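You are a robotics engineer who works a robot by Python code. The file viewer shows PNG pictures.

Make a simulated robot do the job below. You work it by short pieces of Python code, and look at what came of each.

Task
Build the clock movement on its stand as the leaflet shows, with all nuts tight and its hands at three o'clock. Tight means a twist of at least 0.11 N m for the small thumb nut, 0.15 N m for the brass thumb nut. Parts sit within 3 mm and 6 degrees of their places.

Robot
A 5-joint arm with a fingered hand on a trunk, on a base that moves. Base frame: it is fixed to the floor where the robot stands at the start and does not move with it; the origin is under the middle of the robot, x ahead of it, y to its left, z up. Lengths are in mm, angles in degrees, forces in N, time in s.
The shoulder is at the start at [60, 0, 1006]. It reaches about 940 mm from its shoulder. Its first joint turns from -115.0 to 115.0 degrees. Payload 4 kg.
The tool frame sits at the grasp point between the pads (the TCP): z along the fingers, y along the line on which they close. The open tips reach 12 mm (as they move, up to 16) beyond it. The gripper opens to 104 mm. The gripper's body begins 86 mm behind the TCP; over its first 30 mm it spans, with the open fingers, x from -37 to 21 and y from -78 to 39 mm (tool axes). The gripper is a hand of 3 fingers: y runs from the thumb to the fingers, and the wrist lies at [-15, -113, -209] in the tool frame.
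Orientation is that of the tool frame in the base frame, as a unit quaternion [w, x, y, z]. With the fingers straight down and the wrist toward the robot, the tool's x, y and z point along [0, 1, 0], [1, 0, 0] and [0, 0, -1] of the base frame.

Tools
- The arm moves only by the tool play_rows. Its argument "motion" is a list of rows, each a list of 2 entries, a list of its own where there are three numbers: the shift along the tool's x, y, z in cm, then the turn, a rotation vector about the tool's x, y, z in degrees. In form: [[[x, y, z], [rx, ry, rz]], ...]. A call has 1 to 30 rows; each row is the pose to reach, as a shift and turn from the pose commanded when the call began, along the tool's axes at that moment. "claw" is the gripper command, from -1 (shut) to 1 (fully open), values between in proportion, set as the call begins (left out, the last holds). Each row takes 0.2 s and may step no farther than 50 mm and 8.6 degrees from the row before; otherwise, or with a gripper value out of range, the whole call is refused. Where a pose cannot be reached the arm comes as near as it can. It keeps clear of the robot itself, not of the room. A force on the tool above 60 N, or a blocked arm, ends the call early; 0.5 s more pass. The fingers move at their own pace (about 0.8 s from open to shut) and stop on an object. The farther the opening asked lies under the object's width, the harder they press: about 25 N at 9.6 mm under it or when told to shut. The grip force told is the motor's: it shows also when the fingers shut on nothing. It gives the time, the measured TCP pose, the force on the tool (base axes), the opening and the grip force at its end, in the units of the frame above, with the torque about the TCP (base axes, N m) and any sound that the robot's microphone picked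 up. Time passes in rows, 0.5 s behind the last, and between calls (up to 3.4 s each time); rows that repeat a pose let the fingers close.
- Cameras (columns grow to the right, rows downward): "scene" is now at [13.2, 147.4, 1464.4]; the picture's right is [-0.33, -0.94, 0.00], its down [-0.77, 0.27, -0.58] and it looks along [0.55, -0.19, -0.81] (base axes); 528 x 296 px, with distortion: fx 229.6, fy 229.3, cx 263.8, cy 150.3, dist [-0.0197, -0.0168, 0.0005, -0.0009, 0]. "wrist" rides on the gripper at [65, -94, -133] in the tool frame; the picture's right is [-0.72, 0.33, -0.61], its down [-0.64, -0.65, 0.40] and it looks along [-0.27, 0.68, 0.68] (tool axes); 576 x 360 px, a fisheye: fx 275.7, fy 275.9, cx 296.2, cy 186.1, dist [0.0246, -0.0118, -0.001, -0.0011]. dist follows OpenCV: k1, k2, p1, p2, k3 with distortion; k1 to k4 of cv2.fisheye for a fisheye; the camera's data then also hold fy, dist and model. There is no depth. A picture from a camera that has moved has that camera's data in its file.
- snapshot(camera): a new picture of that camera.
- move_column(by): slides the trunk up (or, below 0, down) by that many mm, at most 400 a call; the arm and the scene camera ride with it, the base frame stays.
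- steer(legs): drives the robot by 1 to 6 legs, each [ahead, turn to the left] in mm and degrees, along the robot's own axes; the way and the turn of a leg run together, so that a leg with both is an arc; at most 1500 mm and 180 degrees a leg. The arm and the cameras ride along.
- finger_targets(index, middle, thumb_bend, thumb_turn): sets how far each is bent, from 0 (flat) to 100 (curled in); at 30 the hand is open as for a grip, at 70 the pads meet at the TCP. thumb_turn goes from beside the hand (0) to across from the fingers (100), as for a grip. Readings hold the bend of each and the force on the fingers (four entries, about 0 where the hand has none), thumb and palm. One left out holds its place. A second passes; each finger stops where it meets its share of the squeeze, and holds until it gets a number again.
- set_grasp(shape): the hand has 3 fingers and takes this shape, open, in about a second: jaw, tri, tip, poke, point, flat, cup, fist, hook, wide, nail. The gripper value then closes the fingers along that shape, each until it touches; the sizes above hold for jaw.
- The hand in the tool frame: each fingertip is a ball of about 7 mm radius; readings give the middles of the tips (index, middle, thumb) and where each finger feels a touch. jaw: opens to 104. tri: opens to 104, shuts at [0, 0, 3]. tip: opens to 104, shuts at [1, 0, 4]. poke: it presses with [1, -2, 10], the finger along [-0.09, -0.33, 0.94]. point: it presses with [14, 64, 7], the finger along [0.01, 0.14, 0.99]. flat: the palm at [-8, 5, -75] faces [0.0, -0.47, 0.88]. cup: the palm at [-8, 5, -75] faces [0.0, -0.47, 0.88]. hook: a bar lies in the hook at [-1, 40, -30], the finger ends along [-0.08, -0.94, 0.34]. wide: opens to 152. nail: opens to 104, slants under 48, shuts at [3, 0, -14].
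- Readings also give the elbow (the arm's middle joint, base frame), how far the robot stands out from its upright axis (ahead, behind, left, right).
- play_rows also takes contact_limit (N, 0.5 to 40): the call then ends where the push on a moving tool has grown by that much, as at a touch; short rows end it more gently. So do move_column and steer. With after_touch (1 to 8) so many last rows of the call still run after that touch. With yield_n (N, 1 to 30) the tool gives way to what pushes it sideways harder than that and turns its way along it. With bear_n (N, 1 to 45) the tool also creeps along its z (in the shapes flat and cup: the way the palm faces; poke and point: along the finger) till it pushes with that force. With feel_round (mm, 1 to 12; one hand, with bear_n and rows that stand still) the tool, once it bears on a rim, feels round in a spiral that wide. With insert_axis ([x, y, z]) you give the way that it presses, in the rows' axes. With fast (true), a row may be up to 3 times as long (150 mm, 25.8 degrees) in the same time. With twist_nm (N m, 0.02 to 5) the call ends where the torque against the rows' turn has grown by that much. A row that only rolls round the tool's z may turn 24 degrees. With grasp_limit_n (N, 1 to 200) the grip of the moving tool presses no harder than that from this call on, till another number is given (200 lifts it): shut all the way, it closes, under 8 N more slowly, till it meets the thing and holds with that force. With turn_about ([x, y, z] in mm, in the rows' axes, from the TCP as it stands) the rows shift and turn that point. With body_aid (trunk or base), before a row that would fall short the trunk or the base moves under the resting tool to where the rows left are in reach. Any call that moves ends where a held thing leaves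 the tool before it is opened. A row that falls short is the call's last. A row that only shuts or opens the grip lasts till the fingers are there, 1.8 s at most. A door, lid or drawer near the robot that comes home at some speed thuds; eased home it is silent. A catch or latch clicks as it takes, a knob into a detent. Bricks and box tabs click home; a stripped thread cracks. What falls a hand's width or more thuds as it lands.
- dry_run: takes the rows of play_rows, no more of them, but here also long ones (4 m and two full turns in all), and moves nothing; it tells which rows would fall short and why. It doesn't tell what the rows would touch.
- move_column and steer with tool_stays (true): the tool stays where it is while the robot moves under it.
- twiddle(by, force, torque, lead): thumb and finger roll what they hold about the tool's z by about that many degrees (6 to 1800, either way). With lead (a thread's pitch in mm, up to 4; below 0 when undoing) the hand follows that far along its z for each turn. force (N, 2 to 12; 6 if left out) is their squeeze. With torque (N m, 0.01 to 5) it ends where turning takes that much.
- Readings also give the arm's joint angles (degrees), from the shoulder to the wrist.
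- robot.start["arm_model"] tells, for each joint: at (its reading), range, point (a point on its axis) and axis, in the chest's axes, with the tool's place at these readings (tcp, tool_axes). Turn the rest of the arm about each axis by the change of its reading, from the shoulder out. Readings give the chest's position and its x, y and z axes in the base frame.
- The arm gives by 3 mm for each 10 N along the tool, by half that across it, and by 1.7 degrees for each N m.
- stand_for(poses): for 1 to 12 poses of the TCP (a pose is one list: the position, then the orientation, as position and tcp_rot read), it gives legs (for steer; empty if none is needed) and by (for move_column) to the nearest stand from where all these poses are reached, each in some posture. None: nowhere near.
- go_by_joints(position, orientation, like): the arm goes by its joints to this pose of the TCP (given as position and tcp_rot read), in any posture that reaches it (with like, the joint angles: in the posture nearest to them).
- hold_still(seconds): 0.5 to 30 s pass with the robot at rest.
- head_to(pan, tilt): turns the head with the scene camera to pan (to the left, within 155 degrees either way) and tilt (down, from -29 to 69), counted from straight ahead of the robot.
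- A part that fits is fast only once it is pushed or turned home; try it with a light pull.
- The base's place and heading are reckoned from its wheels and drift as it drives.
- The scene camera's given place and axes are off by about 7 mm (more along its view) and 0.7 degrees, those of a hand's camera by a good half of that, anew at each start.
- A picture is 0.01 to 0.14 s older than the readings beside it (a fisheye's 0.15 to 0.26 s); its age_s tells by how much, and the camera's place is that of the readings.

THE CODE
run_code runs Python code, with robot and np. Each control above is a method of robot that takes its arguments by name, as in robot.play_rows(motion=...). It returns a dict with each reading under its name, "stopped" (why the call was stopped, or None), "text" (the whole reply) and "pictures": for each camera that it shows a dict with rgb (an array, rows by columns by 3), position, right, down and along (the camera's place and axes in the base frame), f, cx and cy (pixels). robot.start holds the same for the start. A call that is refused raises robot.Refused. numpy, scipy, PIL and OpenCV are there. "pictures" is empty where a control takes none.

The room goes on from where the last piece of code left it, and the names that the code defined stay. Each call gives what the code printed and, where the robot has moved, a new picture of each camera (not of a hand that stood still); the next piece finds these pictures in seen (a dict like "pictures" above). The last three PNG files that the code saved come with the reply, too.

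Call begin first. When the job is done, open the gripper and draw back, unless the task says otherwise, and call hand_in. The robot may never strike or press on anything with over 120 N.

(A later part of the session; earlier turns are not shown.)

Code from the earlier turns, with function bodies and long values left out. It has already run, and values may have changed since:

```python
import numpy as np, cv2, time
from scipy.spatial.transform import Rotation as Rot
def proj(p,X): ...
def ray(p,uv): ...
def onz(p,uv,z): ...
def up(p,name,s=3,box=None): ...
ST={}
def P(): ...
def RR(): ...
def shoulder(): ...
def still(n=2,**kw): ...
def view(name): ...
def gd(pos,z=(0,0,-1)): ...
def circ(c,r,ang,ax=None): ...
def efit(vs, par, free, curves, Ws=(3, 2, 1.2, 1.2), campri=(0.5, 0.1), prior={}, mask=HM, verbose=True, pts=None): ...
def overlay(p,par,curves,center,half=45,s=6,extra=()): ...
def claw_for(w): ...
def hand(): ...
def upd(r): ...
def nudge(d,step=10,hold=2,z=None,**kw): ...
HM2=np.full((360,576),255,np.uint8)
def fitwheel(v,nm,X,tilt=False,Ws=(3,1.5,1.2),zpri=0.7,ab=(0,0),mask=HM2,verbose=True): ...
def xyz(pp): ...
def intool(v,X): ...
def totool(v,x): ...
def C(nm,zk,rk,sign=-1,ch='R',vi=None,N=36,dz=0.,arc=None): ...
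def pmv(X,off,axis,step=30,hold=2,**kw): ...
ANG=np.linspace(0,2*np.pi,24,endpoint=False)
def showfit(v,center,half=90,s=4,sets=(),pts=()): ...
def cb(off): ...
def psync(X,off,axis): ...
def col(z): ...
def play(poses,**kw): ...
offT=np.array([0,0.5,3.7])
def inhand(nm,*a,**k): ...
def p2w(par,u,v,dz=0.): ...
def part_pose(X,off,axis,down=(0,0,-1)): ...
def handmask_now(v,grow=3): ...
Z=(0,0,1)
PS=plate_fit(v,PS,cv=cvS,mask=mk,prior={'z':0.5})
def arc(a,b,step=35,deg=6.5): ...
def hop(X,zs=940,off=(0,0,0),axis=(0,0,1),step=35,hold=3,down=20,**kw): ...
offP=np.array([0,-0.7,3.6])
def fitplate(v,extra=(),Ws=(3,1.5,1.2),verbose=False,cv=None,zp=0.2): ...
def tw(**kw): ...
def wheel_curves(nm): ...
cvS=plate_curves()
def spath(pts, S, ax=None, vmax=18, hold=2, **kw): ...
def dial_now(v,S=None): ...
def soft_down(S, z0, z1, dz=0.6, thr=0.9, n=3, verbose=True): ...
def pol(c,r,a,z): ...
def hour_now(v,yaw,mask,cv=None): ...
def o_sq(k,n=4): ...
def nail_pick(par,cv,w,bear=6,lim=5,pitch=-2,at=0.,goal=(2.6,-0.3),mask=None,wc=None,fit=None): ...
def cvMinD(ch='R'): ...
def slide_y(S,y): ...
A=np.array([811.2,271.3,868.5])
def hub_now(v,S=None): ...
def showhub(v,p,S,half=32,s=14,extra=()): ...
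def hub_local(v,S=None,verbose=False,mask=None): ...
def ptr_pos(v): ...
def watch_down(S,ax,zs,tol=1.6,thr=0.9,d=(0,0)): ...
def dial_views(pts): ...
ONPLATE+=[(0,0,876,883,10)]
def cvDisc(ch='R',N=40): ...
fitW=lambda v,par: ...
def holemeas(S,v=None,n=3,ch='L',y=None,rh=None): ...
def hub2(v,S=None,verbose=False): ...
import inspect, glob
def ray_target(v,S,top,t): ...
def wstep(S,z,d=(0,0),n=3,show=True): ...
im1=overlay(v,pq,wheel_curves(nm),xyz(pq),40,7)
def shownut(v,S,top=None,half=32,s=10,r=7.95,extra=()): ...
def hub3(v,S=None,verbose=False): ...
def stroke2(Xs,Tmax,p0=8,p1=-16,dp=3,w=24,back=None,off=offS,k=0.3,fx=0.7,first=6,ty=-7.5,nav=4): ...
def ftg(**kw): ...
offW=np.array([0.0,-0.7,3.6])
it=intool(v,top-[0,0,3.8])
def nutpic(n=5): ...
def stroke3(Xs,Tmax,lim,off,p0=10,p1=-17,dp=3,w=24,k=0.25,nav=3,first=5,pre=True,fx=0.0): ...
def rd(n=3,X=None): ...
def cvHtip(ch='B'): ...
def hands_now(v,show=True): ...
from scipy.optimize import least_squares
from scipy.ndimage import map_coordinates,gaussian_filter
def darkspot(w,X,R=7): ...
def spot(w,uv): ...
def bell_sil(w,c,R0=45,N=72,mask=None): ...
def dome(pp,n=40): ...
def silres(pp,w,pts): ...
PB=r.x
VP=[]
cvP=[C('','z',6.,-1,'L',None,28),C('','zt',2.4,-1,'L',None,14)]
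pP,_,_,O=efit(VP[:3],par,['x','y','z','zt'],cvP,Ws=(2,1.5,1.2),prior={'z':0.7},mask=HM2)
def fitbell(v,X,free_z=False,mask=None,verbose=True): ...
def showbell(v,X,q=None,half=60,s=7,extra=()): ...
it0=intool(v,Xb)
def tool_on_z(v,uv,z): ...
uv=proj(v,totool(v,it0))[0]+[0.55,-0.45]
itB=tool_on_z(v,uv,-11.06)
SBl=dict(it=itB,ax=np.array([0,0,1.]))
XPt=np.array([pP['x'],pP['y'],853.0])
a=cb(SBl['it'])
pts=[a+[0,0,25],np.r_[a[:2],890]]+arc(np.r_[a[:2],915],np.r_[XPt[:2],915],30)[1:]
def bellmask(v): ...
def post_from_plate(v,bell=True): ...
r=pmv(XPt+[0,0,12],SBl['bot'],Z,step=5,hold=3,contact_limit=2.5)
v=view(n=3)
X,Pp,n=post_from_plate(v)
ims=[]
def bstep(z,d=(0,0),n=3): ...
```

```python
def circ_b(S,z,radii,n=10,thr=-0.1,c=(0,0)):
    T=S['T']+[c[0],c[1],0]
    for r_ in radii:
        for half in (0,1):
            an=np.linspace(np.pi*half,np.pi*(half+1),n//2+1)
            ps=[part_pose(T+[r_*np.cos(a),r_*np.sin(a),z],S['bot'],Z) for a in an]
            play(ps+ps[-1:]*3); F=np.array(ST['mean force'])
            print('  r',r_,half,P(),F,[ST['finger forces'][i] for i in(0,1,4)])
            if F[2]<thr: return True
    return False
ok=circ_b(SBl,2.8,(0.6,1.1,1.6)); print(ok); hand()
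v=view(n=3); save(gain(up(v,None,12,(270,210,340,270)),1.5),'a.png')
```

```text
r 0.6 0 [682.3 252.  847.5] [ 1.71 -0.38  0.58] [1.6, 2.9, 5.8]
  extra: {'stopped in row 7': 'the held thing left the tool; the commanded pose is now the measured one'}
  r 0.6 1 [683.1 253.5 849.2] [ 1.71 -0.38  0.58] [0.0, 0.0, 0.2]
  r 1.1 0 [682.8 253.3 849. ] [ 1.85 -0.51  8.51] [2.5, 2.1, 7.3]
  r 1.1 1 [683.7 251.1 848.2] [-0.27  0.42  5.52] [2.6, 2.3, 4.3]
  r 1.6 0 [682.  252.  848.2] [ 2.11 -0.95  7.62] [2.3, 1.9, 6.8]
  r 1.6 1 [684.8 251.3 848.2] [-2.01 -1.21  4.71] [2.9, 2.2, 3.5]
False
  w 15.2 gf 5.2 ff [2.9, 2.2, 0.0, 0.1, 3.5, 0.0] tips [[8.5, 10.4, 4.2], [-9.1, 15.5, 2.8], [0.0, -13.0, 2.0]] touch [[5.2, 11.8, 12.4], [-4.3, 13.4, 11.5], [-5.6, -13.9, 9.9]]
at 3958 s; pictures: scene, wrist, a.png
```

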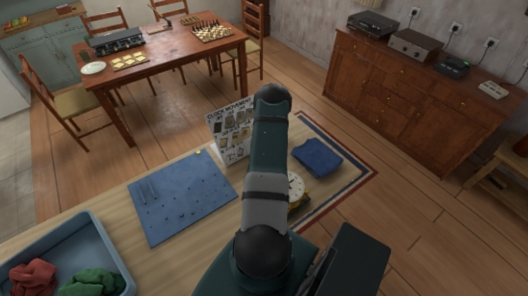

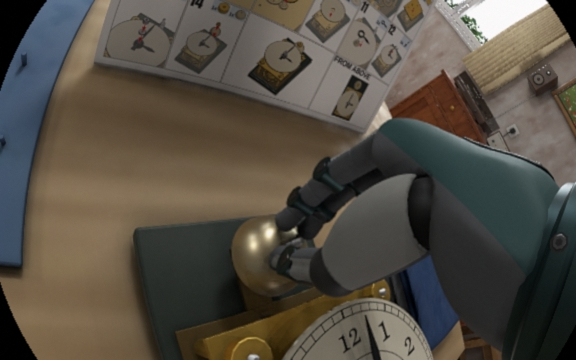

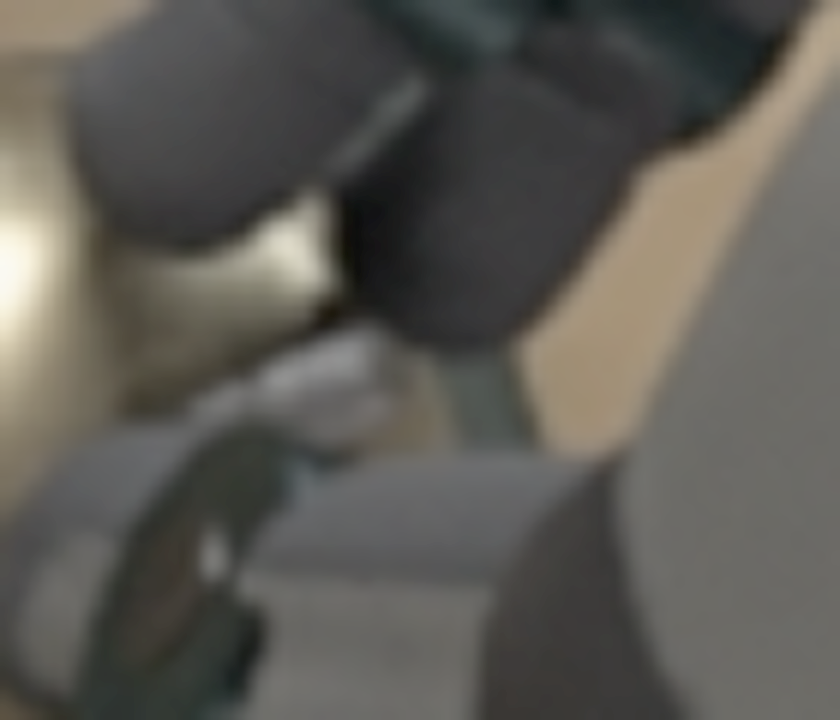

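```python
print([ (k,ST[k]) for k in ST if 'sound' in k.lower() or 'hear' in k.lower()])
ST['cmd']=(P(),RR()); gd(P()+[0,0,3]); still(4,claw=claw_for(40)); hand(); print(ST['mean force'])
gd(P()+[0,0,15]); gd(P()+[0,0,15]); still(4,claw=claw_for(85),grasp_limit_n=200)
psync(XPt+[0,0,35],offT,Z); still(3)
v=view(n=4); Xe=np.array([685.8,253.7,840.0])
save(showbell(v,Xe,None,70,7,[(circ(np.r_[Xe[:2],855.4],2.5,ANG[::2]),(0,255,255))]),'a.png')
```

```text
[]
  w 40.1 gf 0.1 ff [0.1, 0.1, 0.1, 0.0, 0.0, 0.1] tips [[9.3, 26.4, 4.6], [-9.5, 27.0, 4.2], [0.1, -27.5, 3.2]] touch None
[0.22, -0.07, 0.19]
at 3965 s; pictures: scene, wrist, a.png
```

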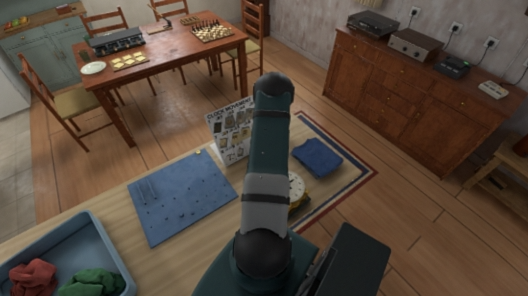

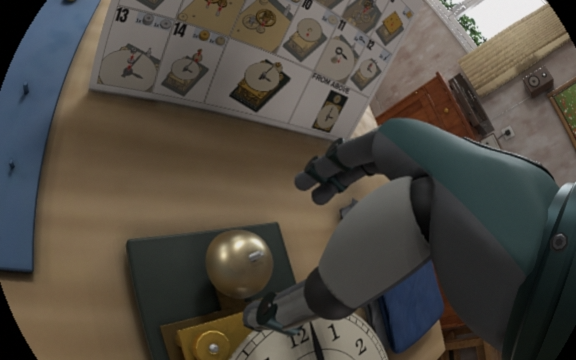

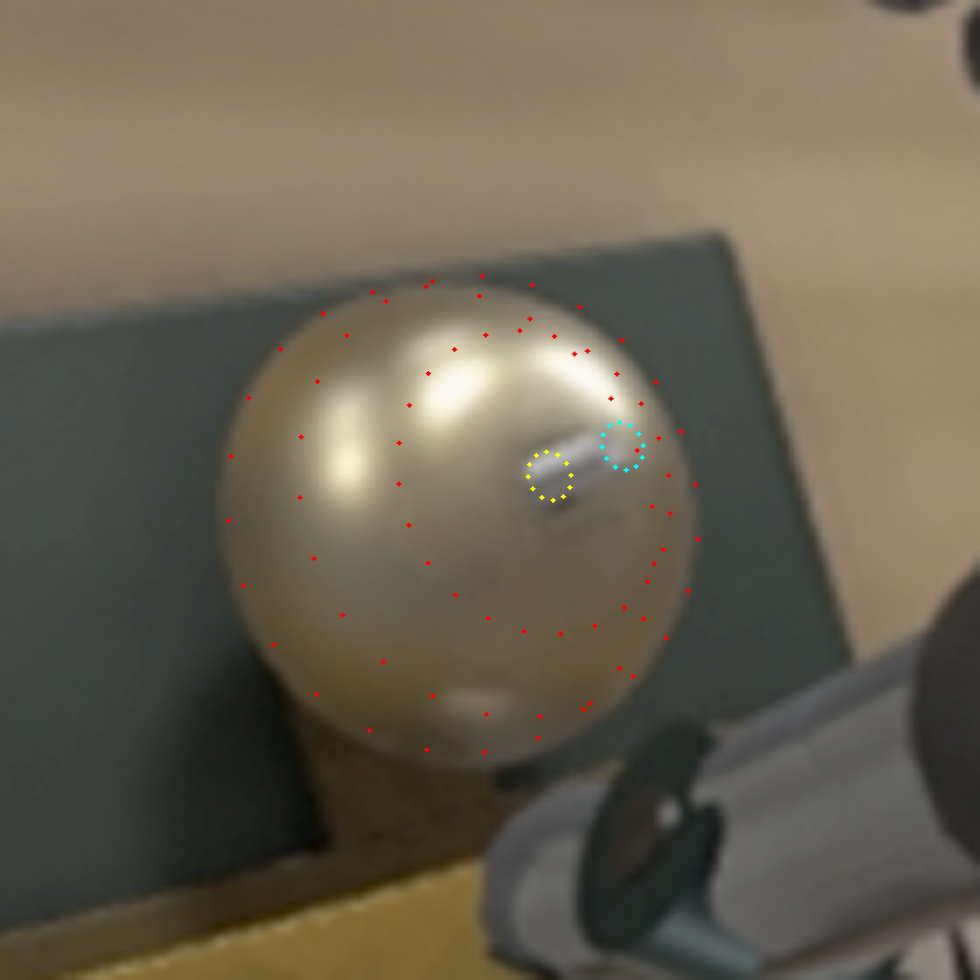

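```python
VE=[v]; v['mask']=handmask_now(v,2)
ey=ST['cmd'][1][:,1].copy(); ex=ST['cmd'][1][:,0].copy()
for d in (ex*22-ey*22+[0,0,45], -ex*30+ey*5+[0,0,45]):
    pmv(XPt+d,offT,Z,step=12,hold=3); w=view(n=4); w['mask']=handmask_now(w,2); VE.append(w)
def bell_sil2(w,c,N=72,rr=np.arange(20,52,0.2)):
    a=w['rgb'].astype(float); s=gaussian_filter((a[...,0]-a[...,2])/(a[...,0]+a[...,2]+10),0.6); uc=proj(w,c)[0]; pts=[]
    for t in np.linspace(0,2*np.pi,N,endpoint=False):
        q=uc[None]+rr[:,None]*[np.cos(t),np.sin(t)]
        if q[:,1].max()>358: continue
        val=map_coordinates(s,[q[:,1],q[:,0]],order=1); k=np.where(val<0.07)[0]
        if len(k)==0 or k[0]<10 or val[min(k[0]+12,len(val)-1)]>0.04: continue
        k=k[0]
        if w['mask'][int(q[k,1]),int(q[k,0])]==0: continue
        pts.append(q[k])
    return np.array(pts)
def silres2(x,w,pts):
    Rm=Rot.from_rotvec(np.radians([x[3],x[4],0])).as_matrix(); pp=PB.copy(); pp[:3]=0; pp[3]=x[5]; r_,z=dome(pp)
    d=ray(w,pts)@Rm; o=Rm.T@(w['position']-x[:3]); t=(z[None,:]-o[2])/d[:,2:3]; X=o[None,None,:2]+t[...,None]*d[:,None,:2]
    return ((np.linalg.norm(X,axis=2)-r_[None])*np.abs(d[:,2:3])).min(1)
SE=[(w,bell_sil2(w,Xe-[0,0,14])) for w in VE]
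f=lambda x: np.concatenate([silres2(x,w,q) for w,q in SE]+[(x[:2]-[685.8,253.7])*4,[(x[5]-28.4)*3]])
r=least_squares(f,[*Xe,0,0,28.4],loss='soft_l1',f_scale=0.4); print(r.x,[len(q) for w,q in SE],np.median(abs(r.fun)))
save(np.hstack([showbell(w,Xe,q,50,6,[(circ(np.r_[Xe[:2],855.4],2.5,ANG[::2]),(0,255,255))]) for w,q in SE]),'a.png')
```

```text
[685.9  253.75 835.39   4.62  -1.3   29.98] [39, 31, 47] 0.41661907158305533
at 3968 s; pictures: scene, wrist, a.png
```

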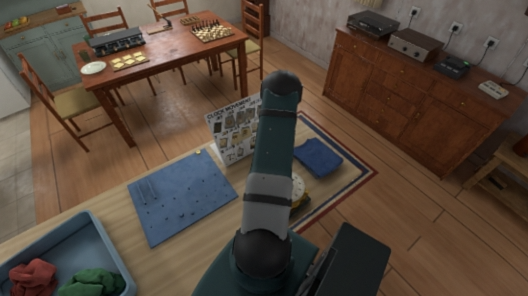

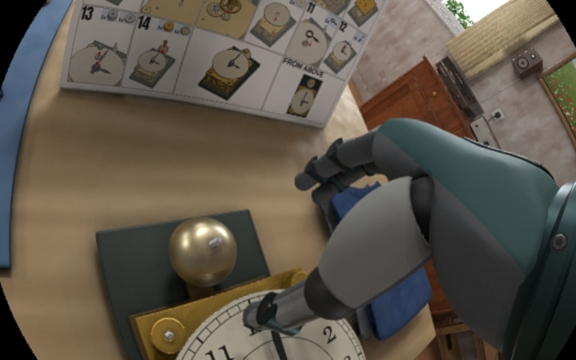

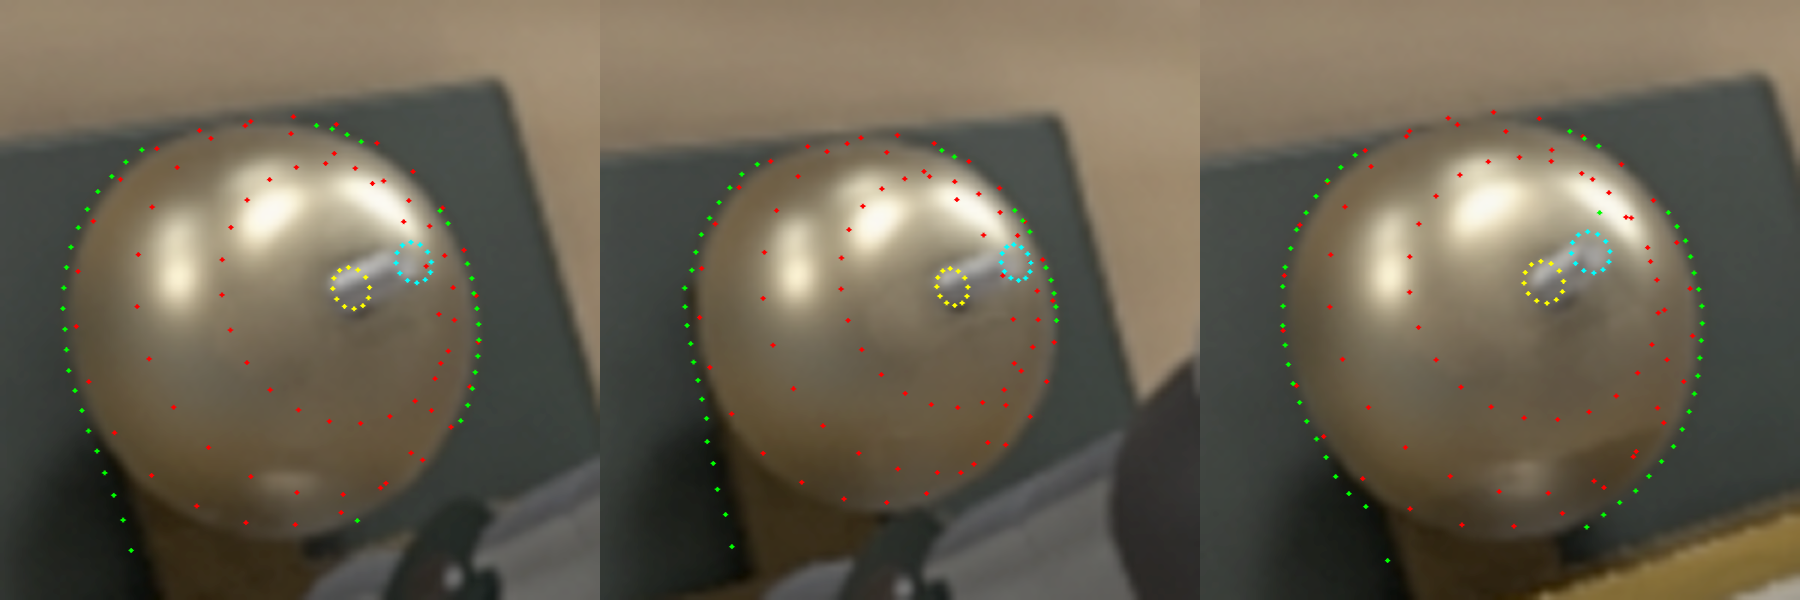

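```python
hop([640,60,945],zs=945,off=offP,hold=1)
upd(robot.set_grasp(shape='tip')); still(3,claw=claw_for(34))
col(1120); print(shoulder(),P())
psync([620,40,930],offP,Z)
X5=np.array([339.,12,781.4])
hop(np.r_[X5[:2],830],zs=900,off=offP,hold=1); psync(X5+[0,0,28],offP,Z); still(3)
v=view(n=3); print(P(),ST['joint angles']); save(showfit(v,X5,60,8,[],[(circ(X5,11.2,ANG),(255,0,0))]),'a.png')
```

```text
[1097.47  -37.87 1304.1 ] [636.9  61.  950.8]
Traceback (most recent call last):
  File "code479", line 6, in <module>
    hop(np.r_[X5[:2],830],zs=900,off=offP,hold=1); psync(X5+[0,0,28],offP,Z); still(3)
                                                   ~~~~~^^^^^^^^^^^^^^^^^^^^
IKErr: [339.   12.  809.4] 7.1 [ 27.42 107.41  12.3   22.69   0.09]
at 3980 s; pictures: scene, wrist
```

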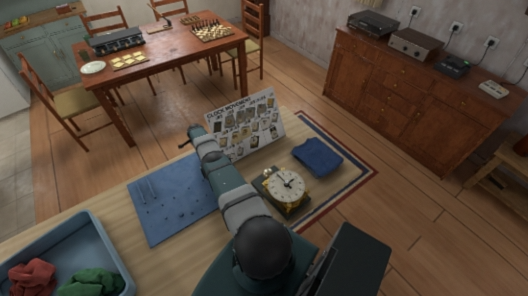

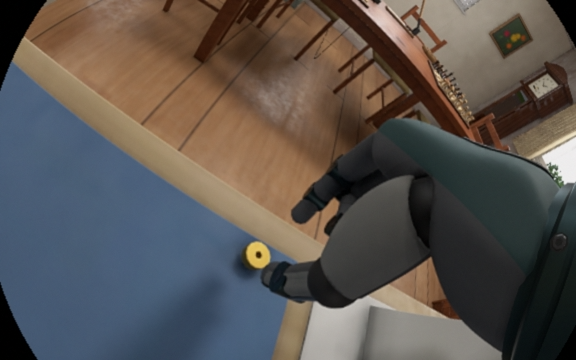

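```python
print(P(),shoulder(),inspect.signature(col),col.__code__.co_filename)
pmv([345,12,880],offP,Z,step=15,hold=0); hop([520,-20,1060],zs=900,off=offP,hold=1)
r=upd(robot.move_column(by=-90)); print(r['stopped'],P(),shoulder(),ST['trunk travel left (down, up)'])
ST['cmd']=(P(),RR())
```

```text
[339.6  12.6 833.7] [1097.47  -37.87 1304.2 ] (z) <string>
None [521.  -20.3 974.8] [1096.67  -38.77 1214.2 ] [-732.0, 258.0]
at 3985 s; pictures: scene, wrist
```

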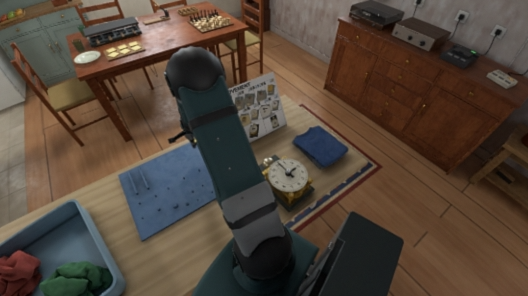

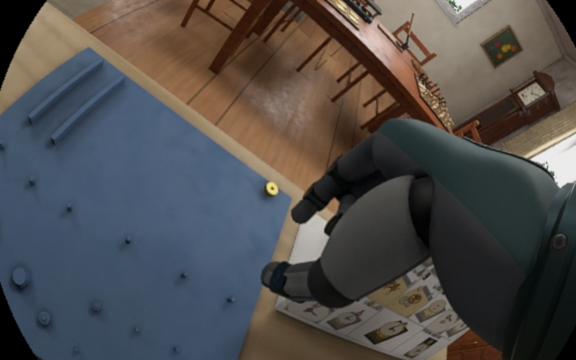

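```python
r=upd(robot.move_column(by=-65)); print(r['stopped'],P(),shoulder()); ST['cmd']=(P(),RR())
psync([515,-18,900],offP,Z)
hop(np.r_[X5[:2],830],zs=890,off=offP,hold=1); psync(X5+[0,0,26],offP,Z); still(3)
v=view(n=3); print(P(),ST['joint angles']); pq=fitwheel(v,'nut',X5,mask=handmask_now(v),Ws=(6,3,1.5,1.2),zpri=0.3); save(overlay(v,pq,wheel_curves('nut'),xyz(pq),50,8),'a.png')
```

```text
None [521.6 -21.4 910.4] [1097.37  -38.87 1148.7 ]
[338.2  12.7 810. ] [27.5, 76.0, 0.0, 50.4, 0.0, 16.5, -0.1]
x=343.09±0.28 y=11.27±0.39 z=781.40±0.30 | n 6 med 0.16
at 3991 s; pictures: scene, wrist, a.png
```

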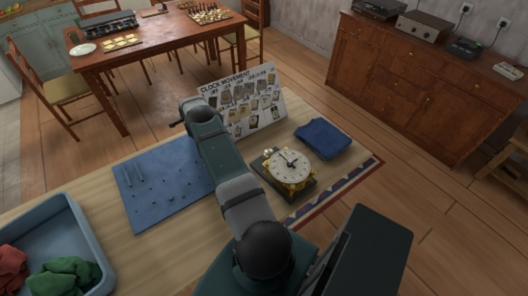

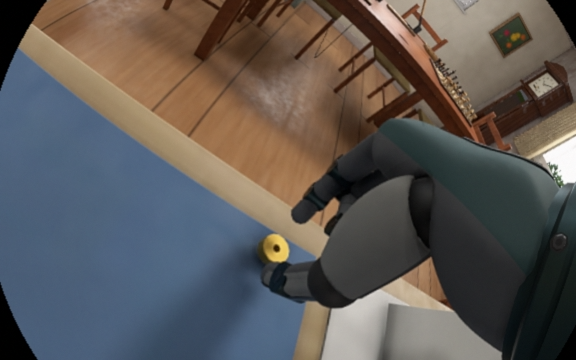

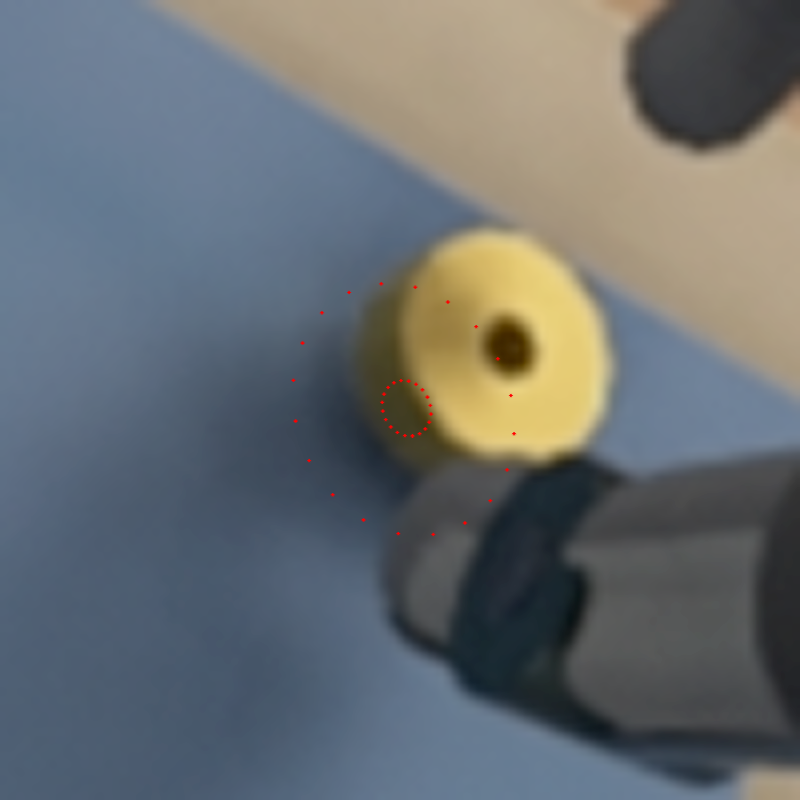

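```python
uv=darkspot(v,X5,14); X5=onz(v,np.array([uv]),781.4)[0]; print(uv,X5)
pq=fitwheel(v,'nut',X5,mask=handmask_now(v),Ws=(3,1.5,1.2),zpri=0.3); X5[:2]=xyz(pq)[:2]
pmv(X5+[0,0,22],offP,Z,step=6,hold=3); v=view(n=2); pq=fitwheel(v,'nut',X5,mask=handmask_now(v,1),Ws=(3,1.5,1.2),zpri=0.3); im1=overlay(v,pq,wheel_curves('nut'),xyz(pq),40,8); X5[:2]=xyz(pq)[:2]
d=X5-totool(v,offP); print('d',d); pmv(cb(offP)+[d[0],d[1],0],offP,Z,hold=0)
r=nudge([0,0,784.5-ST['cmd'][0][2]],step=5,contact_limit=2.5,hold=3); hand(); print(r['stopped'])
v=view(n=2); pq=fitwheel(v,'nut',X5,mask=handmask_now(v,0),zpri=1.5); it=intool(v,xyz(pq)); print('  in tool',it,P())
save(np.hstack([im1,overlay(v,pq,wheel_curves('nut'),xyz(pq),40,8)]),'a.png')
```

```text
[nan nan] [nan nan nan]
Traceback (most recent call last):
  File "code482", line 2, in <module>
    pq=fitwheel(v,'nut',X5,mask=handmask_now(v),Ws=(3,1.5,1.2),zpri=0.3); X5[:2]=xyz(pq)[:2]
ValueError: Initial guess is outside of provided bounds
at 3991 s; pictures: none, as the robot has not moved
```

```python
X5=onz(v,np.array([spot(v,(276.5,248))]),781.4)[0]; print(X5); assert np.isfinite(X5).all()
pq=fitwheel(v,'nut',X5,mask=handmask_now(v),Ws=(3,1.5,1.2),zpri=0.3); X5[:2]=xyz(pq)[:2]
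pmv(X5+[0,0,22],offP,Z,step=6,hold=3); v=view(n=2); pq=fitwheel(v,'nut',X5,mask=handmask_now(v,1),Ws=(3,1.5,1.2),zpri=0.3); im1=overlay(v,pq,wheel_curves('nut'),xyz(pq),40,8); X5[:2]=xyz(pq)[:2]
d=X5-totool(v,offP); print('d',d); assert np.hypot(d[0],d[1])<4; pmv(cb(offP)+[d[0],d[1],0],offP,Z,hold=0)
r=nudge([0,0,785-ST['cmd'][0][2]],step=5,contact_limit=2.5,hold=3); hand(); print(r['stopped'])
v=view(n=2); pq=fitwheel(v,'nut',X5,mask=handmask_now(v,0),zpri=1.5); it=intool(v,xyz(pq)); print('  in tool',it,P())
save(np.hstack([im1,overlay(v,pq,wheel_curves('nut'),xyz(pq),40,8)]),'a.png')
```

```text
[332.55  18.36 781.4 ]
x=332.71±0.22 y=18.59±0.19 z=781.38±0.30 | n 33 med 0.31
x=332.81±0.21 y=18.61±0.17 z=781.38±0.30 | n 33 med 0.27
d [ -0.05  -0.35 -21.55]
  w 34.2 gf 0.2 ff [0.1, 0.0, 0.0, 0.0, 0.1, 0.0] tips [[0.1, 24.3, 3.8], [-8.7, -4.9, -46.7], [-0.3, -25.2, 2.9]] touch None
None
x=332.21±0.72 y=18.60±0.61 z=781.64±1.15 | n 29 med 0.20
  in tool [-0.58 -0.42  3.96] [331.5  17.8 786.2]
at 3995 s; pictures: scene, wrist, a.png
```

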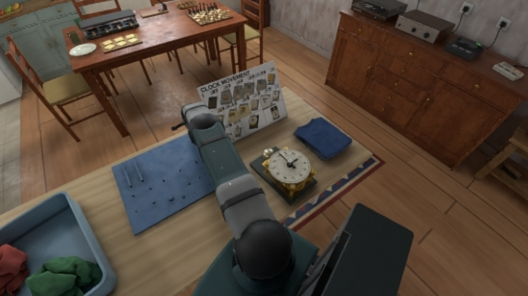

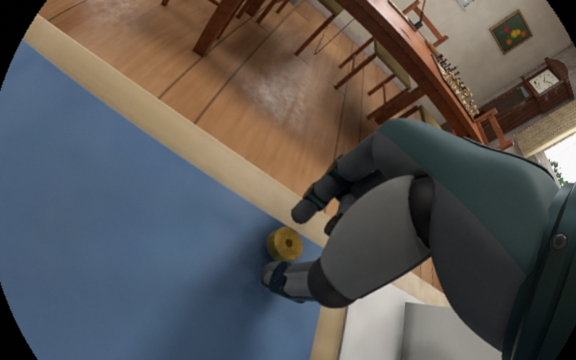

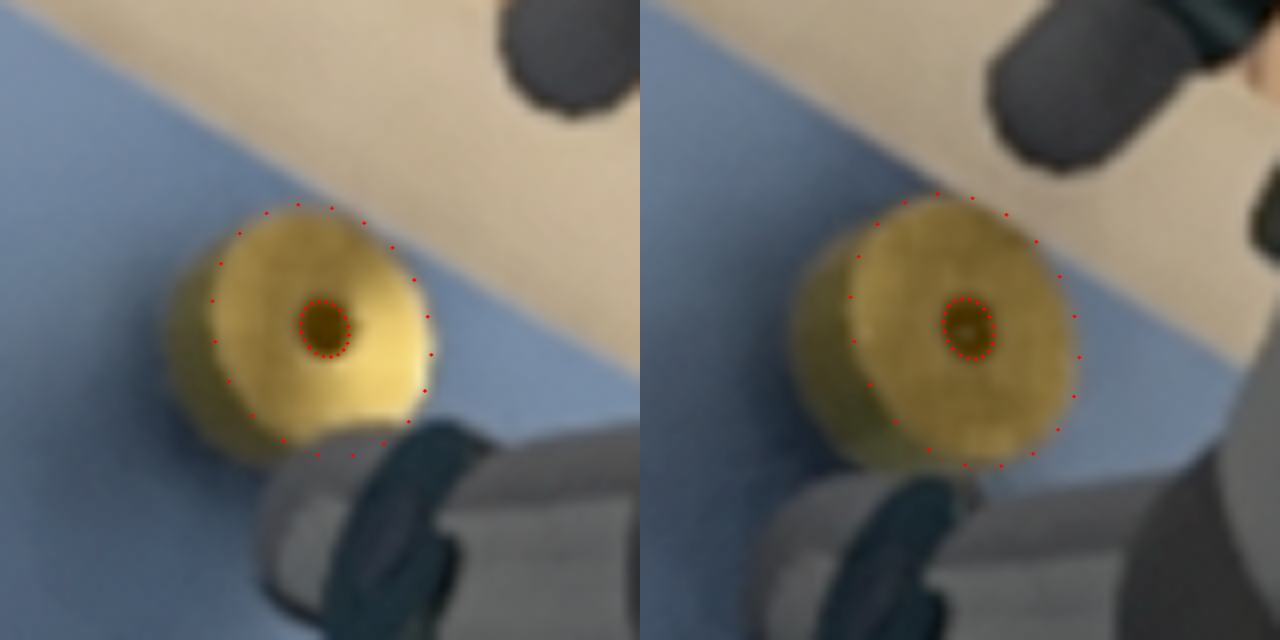

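```python
d=totool(v,it)-totool(v,[-0.1,-0.6,0.6]); r=nudge(d,step=1.5,hold=3,contact_limit=2.5); hand(); print(r['stopped'],P())
v=view(n=2); pq=fitwheel(v,'nut',X5,mask=handmask_now(v,0),zpri=0.3); it=intool(v,xyz(pq)); print('  in tool',it)
if abs(it[0]+0.1)>0.5 or abs(it[1]+0.6)>0.8:
    d=totool(v,it)-totool(v,[-0.1,-0.6,it[2]]); nudge(d,hold=3); it[:2]=[-0.1,-0.6]
still(7,claw=claw_for(11),grasp_limit_n=5); hand()
r=nudge([0,0,22],step=4,hold=2,contact_limit=4); hand()
v,pq,it,bot,ax=inhand('nut',it,(0,0,1)); print(it,bot,ax)
S5=dict(it=it,ax=ax,bot=bot); save(np.hstack([overlay(v,pq,wheel_curves('nut'),xyz(pq),32,10),shownut(v,dict(it=it,ax=np.array([0,0,1.])),r=11.2)]),'a.png')
```

```text
w 34.2 gf 0.0 ff [0.1, 0.0, 0.0, 0.0, 0.0, 0.1] tips [[0.1, 24.3, 3.8], [-8.7, -4.9, -46.7], [-0.3, -25.2, 2.9]] touch None
None [331.8  18.5 783. ]
x=333.04±0.23 y=19.01±0.19 z=781.44±0.30 | n 28 med 0.27
  in tool [-0.47 -1.19  0.88]
  w 17.8 gf 5.3 ff [3.6, 0.0, 0.1, 0.0, 3.5, 0.1] tips [[-0.4, 16.6, 4.2], [-9.6, -3.3, -56.3], [0.1, -16.0, 3.0]] touch [[-0.3, 10.5, 4.1], None, [-0.5, -9.8, 3.2]]
  w 20.1 gf 3.0 ff [2.4, 0.0, 0.0, 0.0, 2.3, 0.0] tips [[0.8, 16.0, 4.5], [-9.3, -2.3, -54.0], [-1.0, -15.6, 3.0]] touch [[-0.6, 10.3, 4.2], None, [-2.2, -10.1, 3.1]]
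  top [-1.25  1.52  0.77] bottom [-2.11  1.32 12.74] axis deg [-4.08 -0.94]
[-1.25  1.52  0.77] [-2.11  1.32 12.74] [-0.07 -0.02  1.  ]
at 4001 s; pictures: scene, wrist, a.png
```

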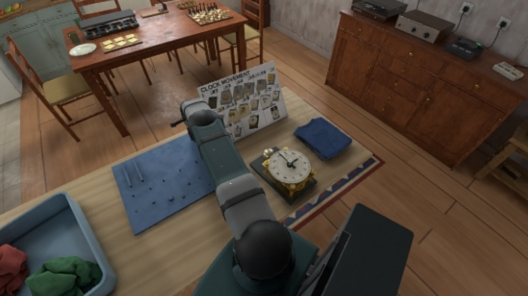

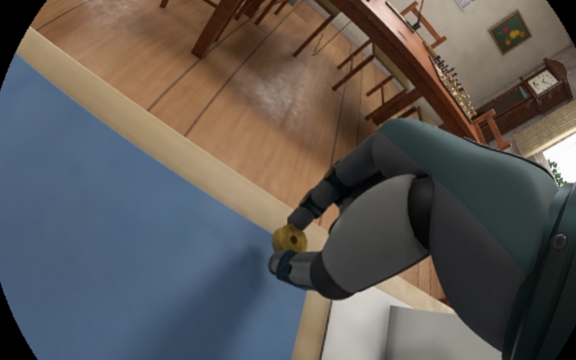

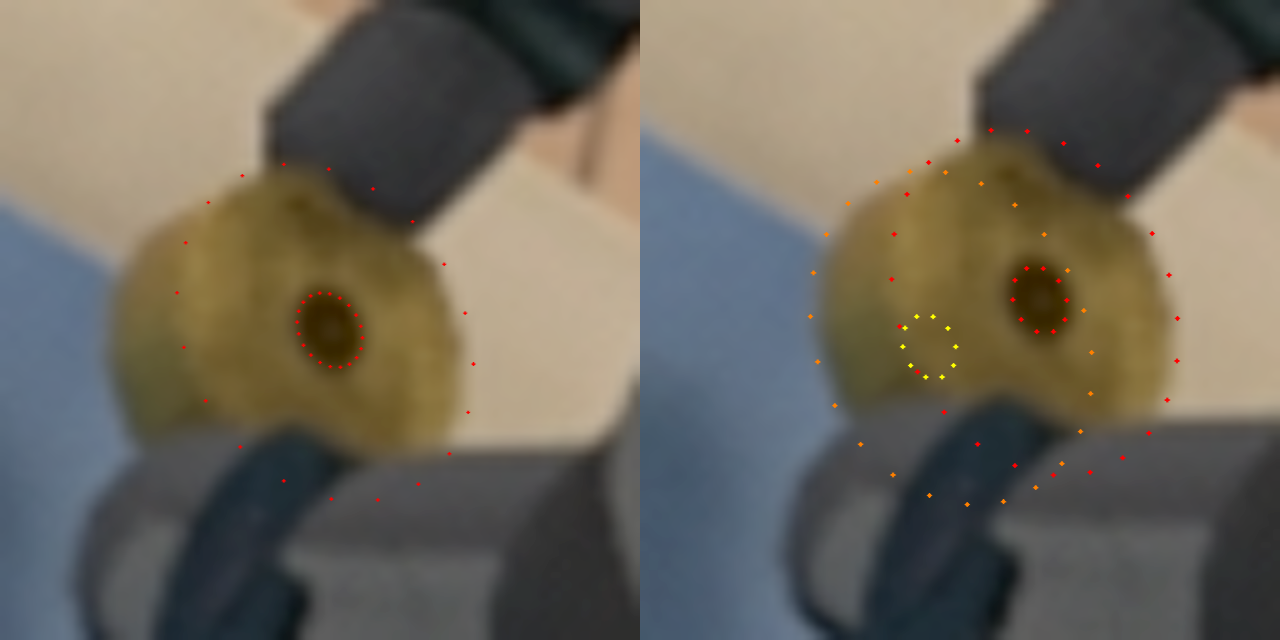

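```python
S5=dict(it=np.array([-0.85,0.9,-0.05]),ax=np.array([0,0,1.])); S5['bot']=S5['it']+[0,0,12]
a=cb(S5['it']); XS5=np.array([685.8,253.7,855.4])
pts=[a+[0,0,20],[450,8,865],[620,30,900],[665,150,900],[XS5[0],XS5[1],900]]
r=spath(pts,S5,vmax=26,hold=1); hand(); print(r['stopped'])
psync(XS5+[0,0,20],S5['bot'],Z); still(3); hand(); print(ST['joint angles'])
def show5(v,top,half=40,s=10):
    return shownut(v,S5,None,half,s,11.2,[(circ(top,2.5,ANG[::2]),(0,255,255)),(circ(top-[0,0,15.6],2.5,ANG[::2]),(0,255,255)),(circ(top-[0,0,15.6+23.8],28.2,ANG),(0,255,0))])
v=view(n=4); save(show5(v,XS5,60,8),'a.png')
```

```text
w 18.7 gf 3.3 ff [2.8, 0.0, 0.0, 0.1, 2.5, 0.0] tips [[0.8, 16.0, 4.5], [-9.3, -2.3, -54.0], [0.5, -16.3, 3.3]] touch [[0.4, 10.5, 4.6], None, [-0.9, -9.7, 3.0]]
None
  w 19.3 gf 2.3 ff [2.2, 0.1, 0.1, 0.0, 2.2, 0.0] tips [[0.8, 16.0, 4.5], [-9.3, -2.3, -54.0], [-0.1, -15.4, 3.1]] touch [[0.1, 10.9, 4.2], None, [-3.1, -9.9, 3.6]]
[59.6, 34.6, 0.0, 123.6, 0.0, -15.1, -0.2]
at 4008 s; pictures: scene, wrist, a.png
```

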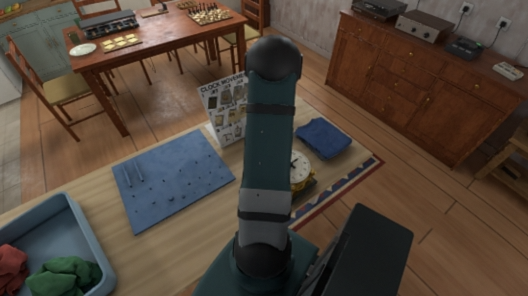

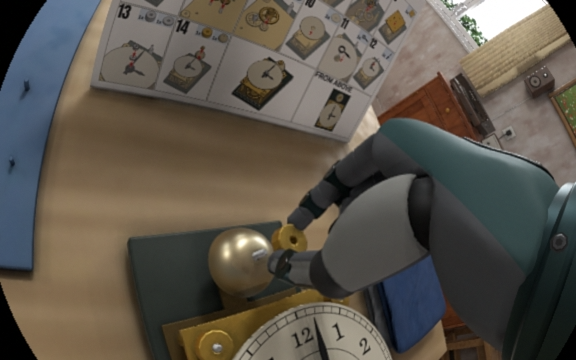

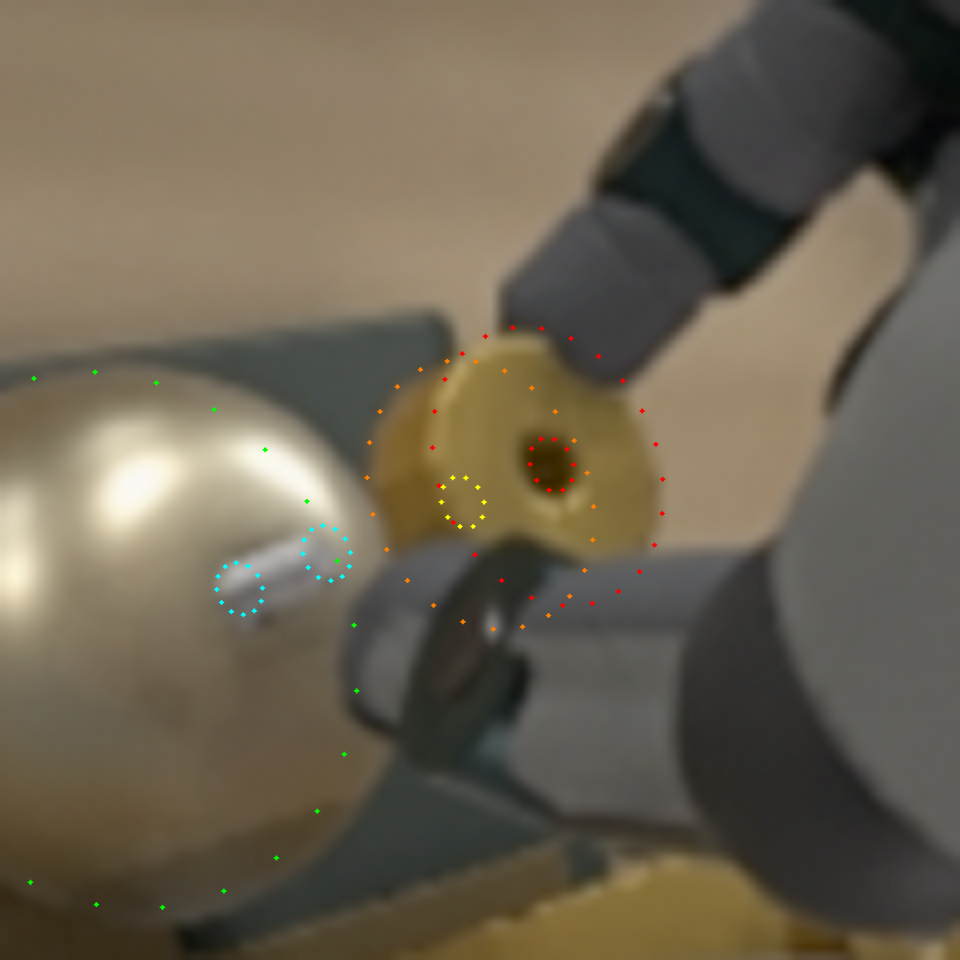

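```python
R_=ST['cmd'][1]; d=XS5+R_@np.array([-0.3,-0.3,0])-totool(v,S5['bot']); S5['T']=cb(S5['bot'])+d; print(S5['T'])
r=pmv(S5['T']+[0,0,4],S5['bot'],Z,step=4,hold=3,contact_limit=2.5)
v=view(n=3); im0=show5(v,XS5,36,12); print(totool(v,S5['bot']))
z,ok=soft_down(S5,2.4,-4,dz=0.8,thr=0.6)
v=view(n=3); save(np.hstack([im0,show5(v,XS5,36,12)]),'a.png'); hand()
```

```text
[685.9  253.36 855.08]
[686.07 253.28 859.41]
   z 2.4 [ 0.2   0.33 -0.4 ] [2.6, 2.3]
   z 1.6 [-0.23 -0.26 -0.38] [2.5, 2.3]
   z 0.8 [-0.01  0.22 -0.24] [2.5, 2.3]
   z -0.0 [ 0.04 -0.04 -0.5 ] [2.6, 2.4]
   z -0.8 [ 0.07 -0.25  0.22] [2.6, 2.3]
   z -1.6 [-0.47  0.41 -0.33] [2.6, 2.3]
   z -2.4 [-0.25 -0.17  0.14] [2.6, 2.4]
   z -3.2 [-0.06 -0.03 -0.7 ] [2.6, 2.3]
  extra: {'stopped in row 4': 'the held thing left the tool; the commanded pose is now the measured one'}
   z -4.0 [ 0.08  0.08 -0.47] [0.5, 0.0]
  w 14.0 gf 2.9 ff [0.5, 0.1, 0.0, 0.0, 0.0, 0.1] tips [[0.7, 10.9, 3.1], [-9.3, -2.8, -50.7], [0.7, -12.6, 2.5]] touch [[0.1, 10.1, 10.0], None, None]
at 4019 s; pictures: scene, wrist, a.png
```

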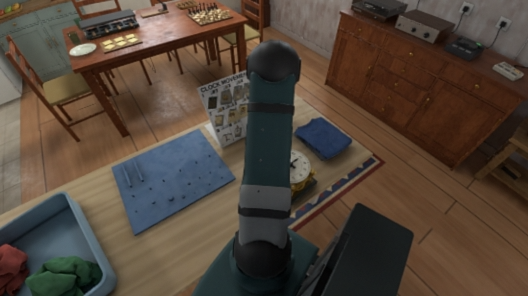

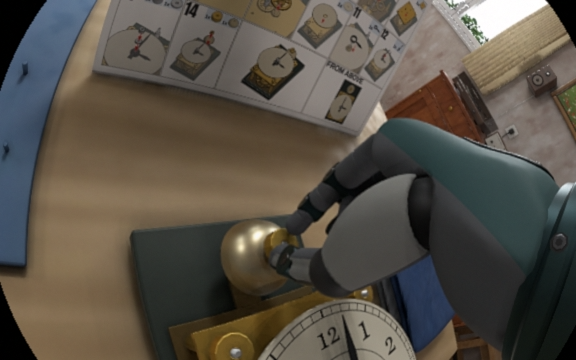

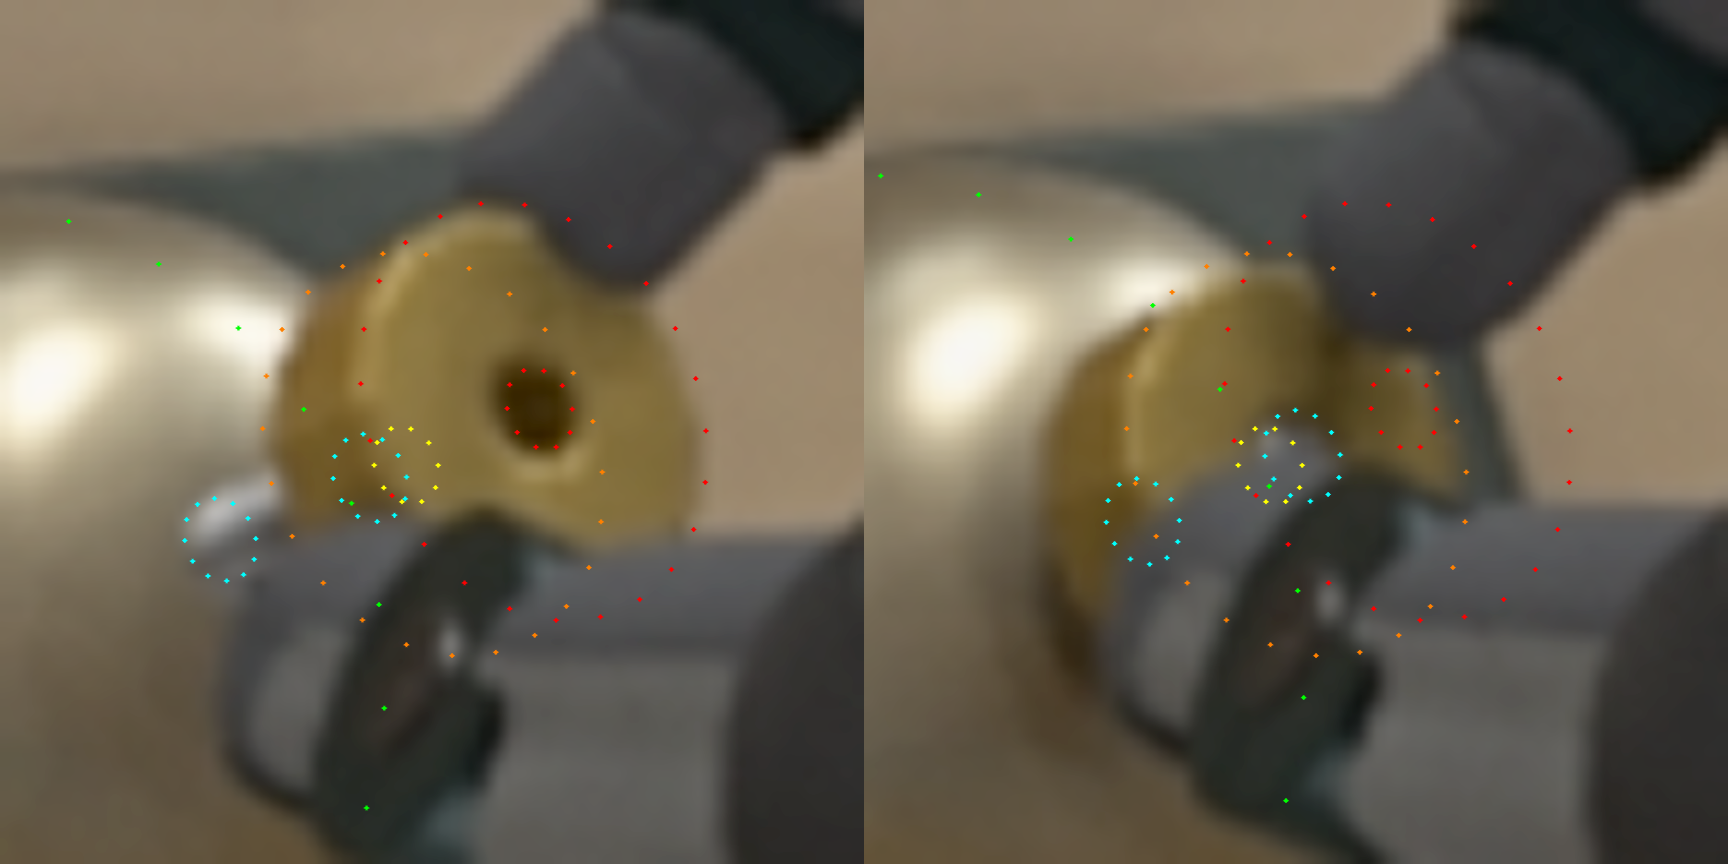

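```python
ST['cmd']=(P(),RR()); gd(P()+[0,0,1.5]); still(4,claw=claw_for(32),grasp_limit_n=200); hand()
psync([685.9,253.4,862],offP,Z); still(3)
v=view(n=4); cvT=[C('','z',11.1,-1,'Y',None,30)]
pq=fitwheel(v,'nut',[685.7,253.5,853.8],mask=handmask_now(v,0),zpri=1.0); print(pq)
save(showfit(v,[685.7,253.5,848],40,11,[],[(circ([685.7,253.5,853.8],11.2,ANG),(255,0,0)),(circ([685.7,253.5,844.8],11.2,ANG),(255,128,0)),(circ([685.7,253.5,855.4],2.5,ANG[::2]),(0,255,255))]),'a.png')
```

```text
w 31.2 gf 0.1 ff [0.1, 0.1, 0.0, 0.0, 0.1, 0.1] tips [[0.3, 22.8, 4.3], [-7.5, -3.9, -47.3], [0.1, -24.4, 2.9]] touch None
x=686.42±0.26 y=253.51±0.70 z=853.68±0.89 | n 21 med 0.15
{'x': 686.4187746401425, 'y': 253.50885408546895, 'z': 853.6750149536045}
at 4023 s; pictures: scene, wrist, a.png
```

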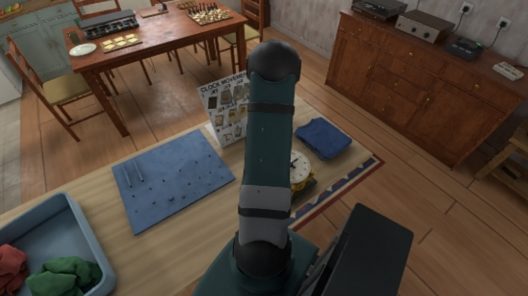

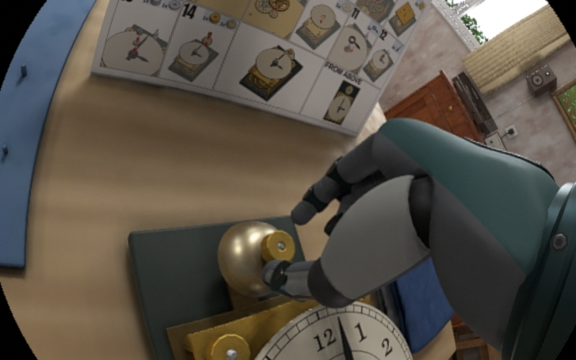

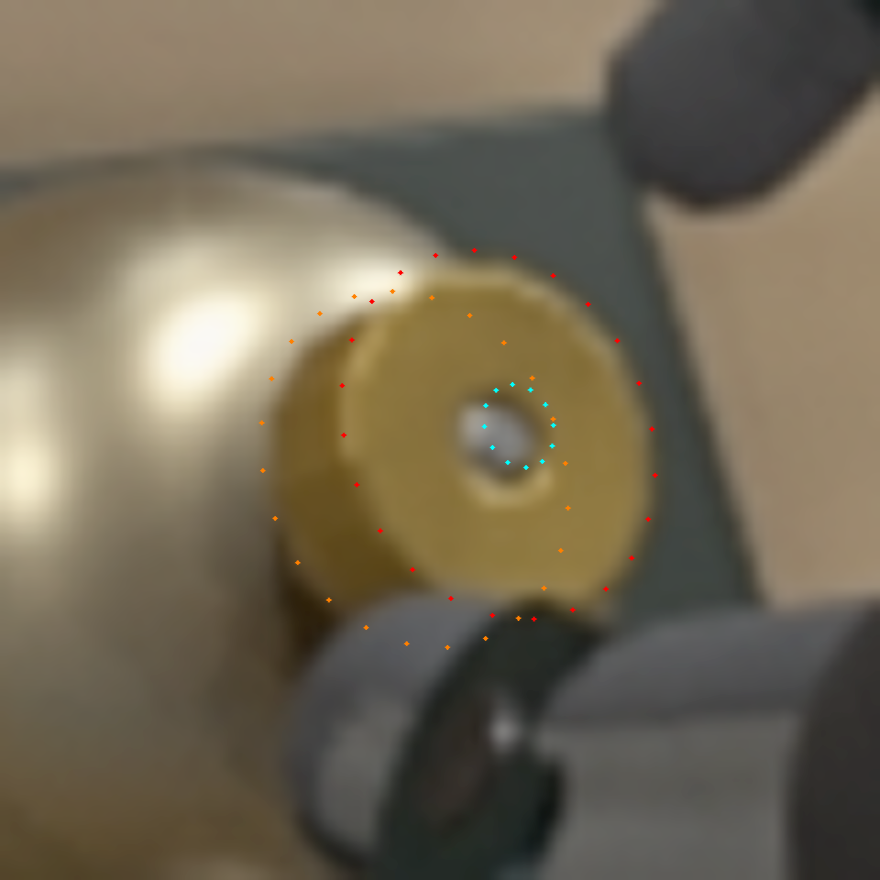

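```python
N5=np.array([686.2,253.4,849.8]); d=N5-totool(v,offW); X=cb(offW)+d
still(2,claw=claw_for(29)); r=pmv(X,offW,Z,step=3,hold=3,contact_limit=2.5); print(r['stopped'],X); hand()
v0=view(n=3); pq=fitwheel(v0,'nut',[686.2,253.4,854.3],mask=handmask_now(v0,0),zpri=0.3); print(intool(v0,xyz(pq)))
r=tw(by=720,force=7,lead=0.4); hand()
v=view(n=3); save(np.hstack([gain(up(w,None,9,(240,200,335,290)),1.3) for w in (v0,v)]),'a.png')
```

```text
None [686.16 253.46 850.35]
  w 28.6 gf 0.1 ff [0.0, 0.0, 0.1, 0.0, 0.0, 0.0] tips [[0.3, 21.1, 4.3], [-9.8, -4.1, -47.0], [0.7, -21.8, 2.3]] touch None
x=686.56±0.17 y=254.22±0.30 z=854.33±0.30 | n 24 med 0.45
[-0.46 -0.23 -0.3 ]
{'stopped': None, 'clock': 4063.2, 'position': [686.6, 254.4, 853.9], 'mean force': [-0.99, 0.84, 0.04], 'moment': [0.02, -0.05, 0.0], 'fingers rolled': 722.0, 'strokes': 18}
  w 25.5 gf 0.1 ff [0.0, 0.1, 0.0, 0.0, 0.0, 0.1] tips [[4.8, 18.8, 5.0], [-7.7, -2.9, -50.9], [-5.1, -19.4, 3.0]] touch None
at 4063 s; pictures: scene, wrist, a.png
```

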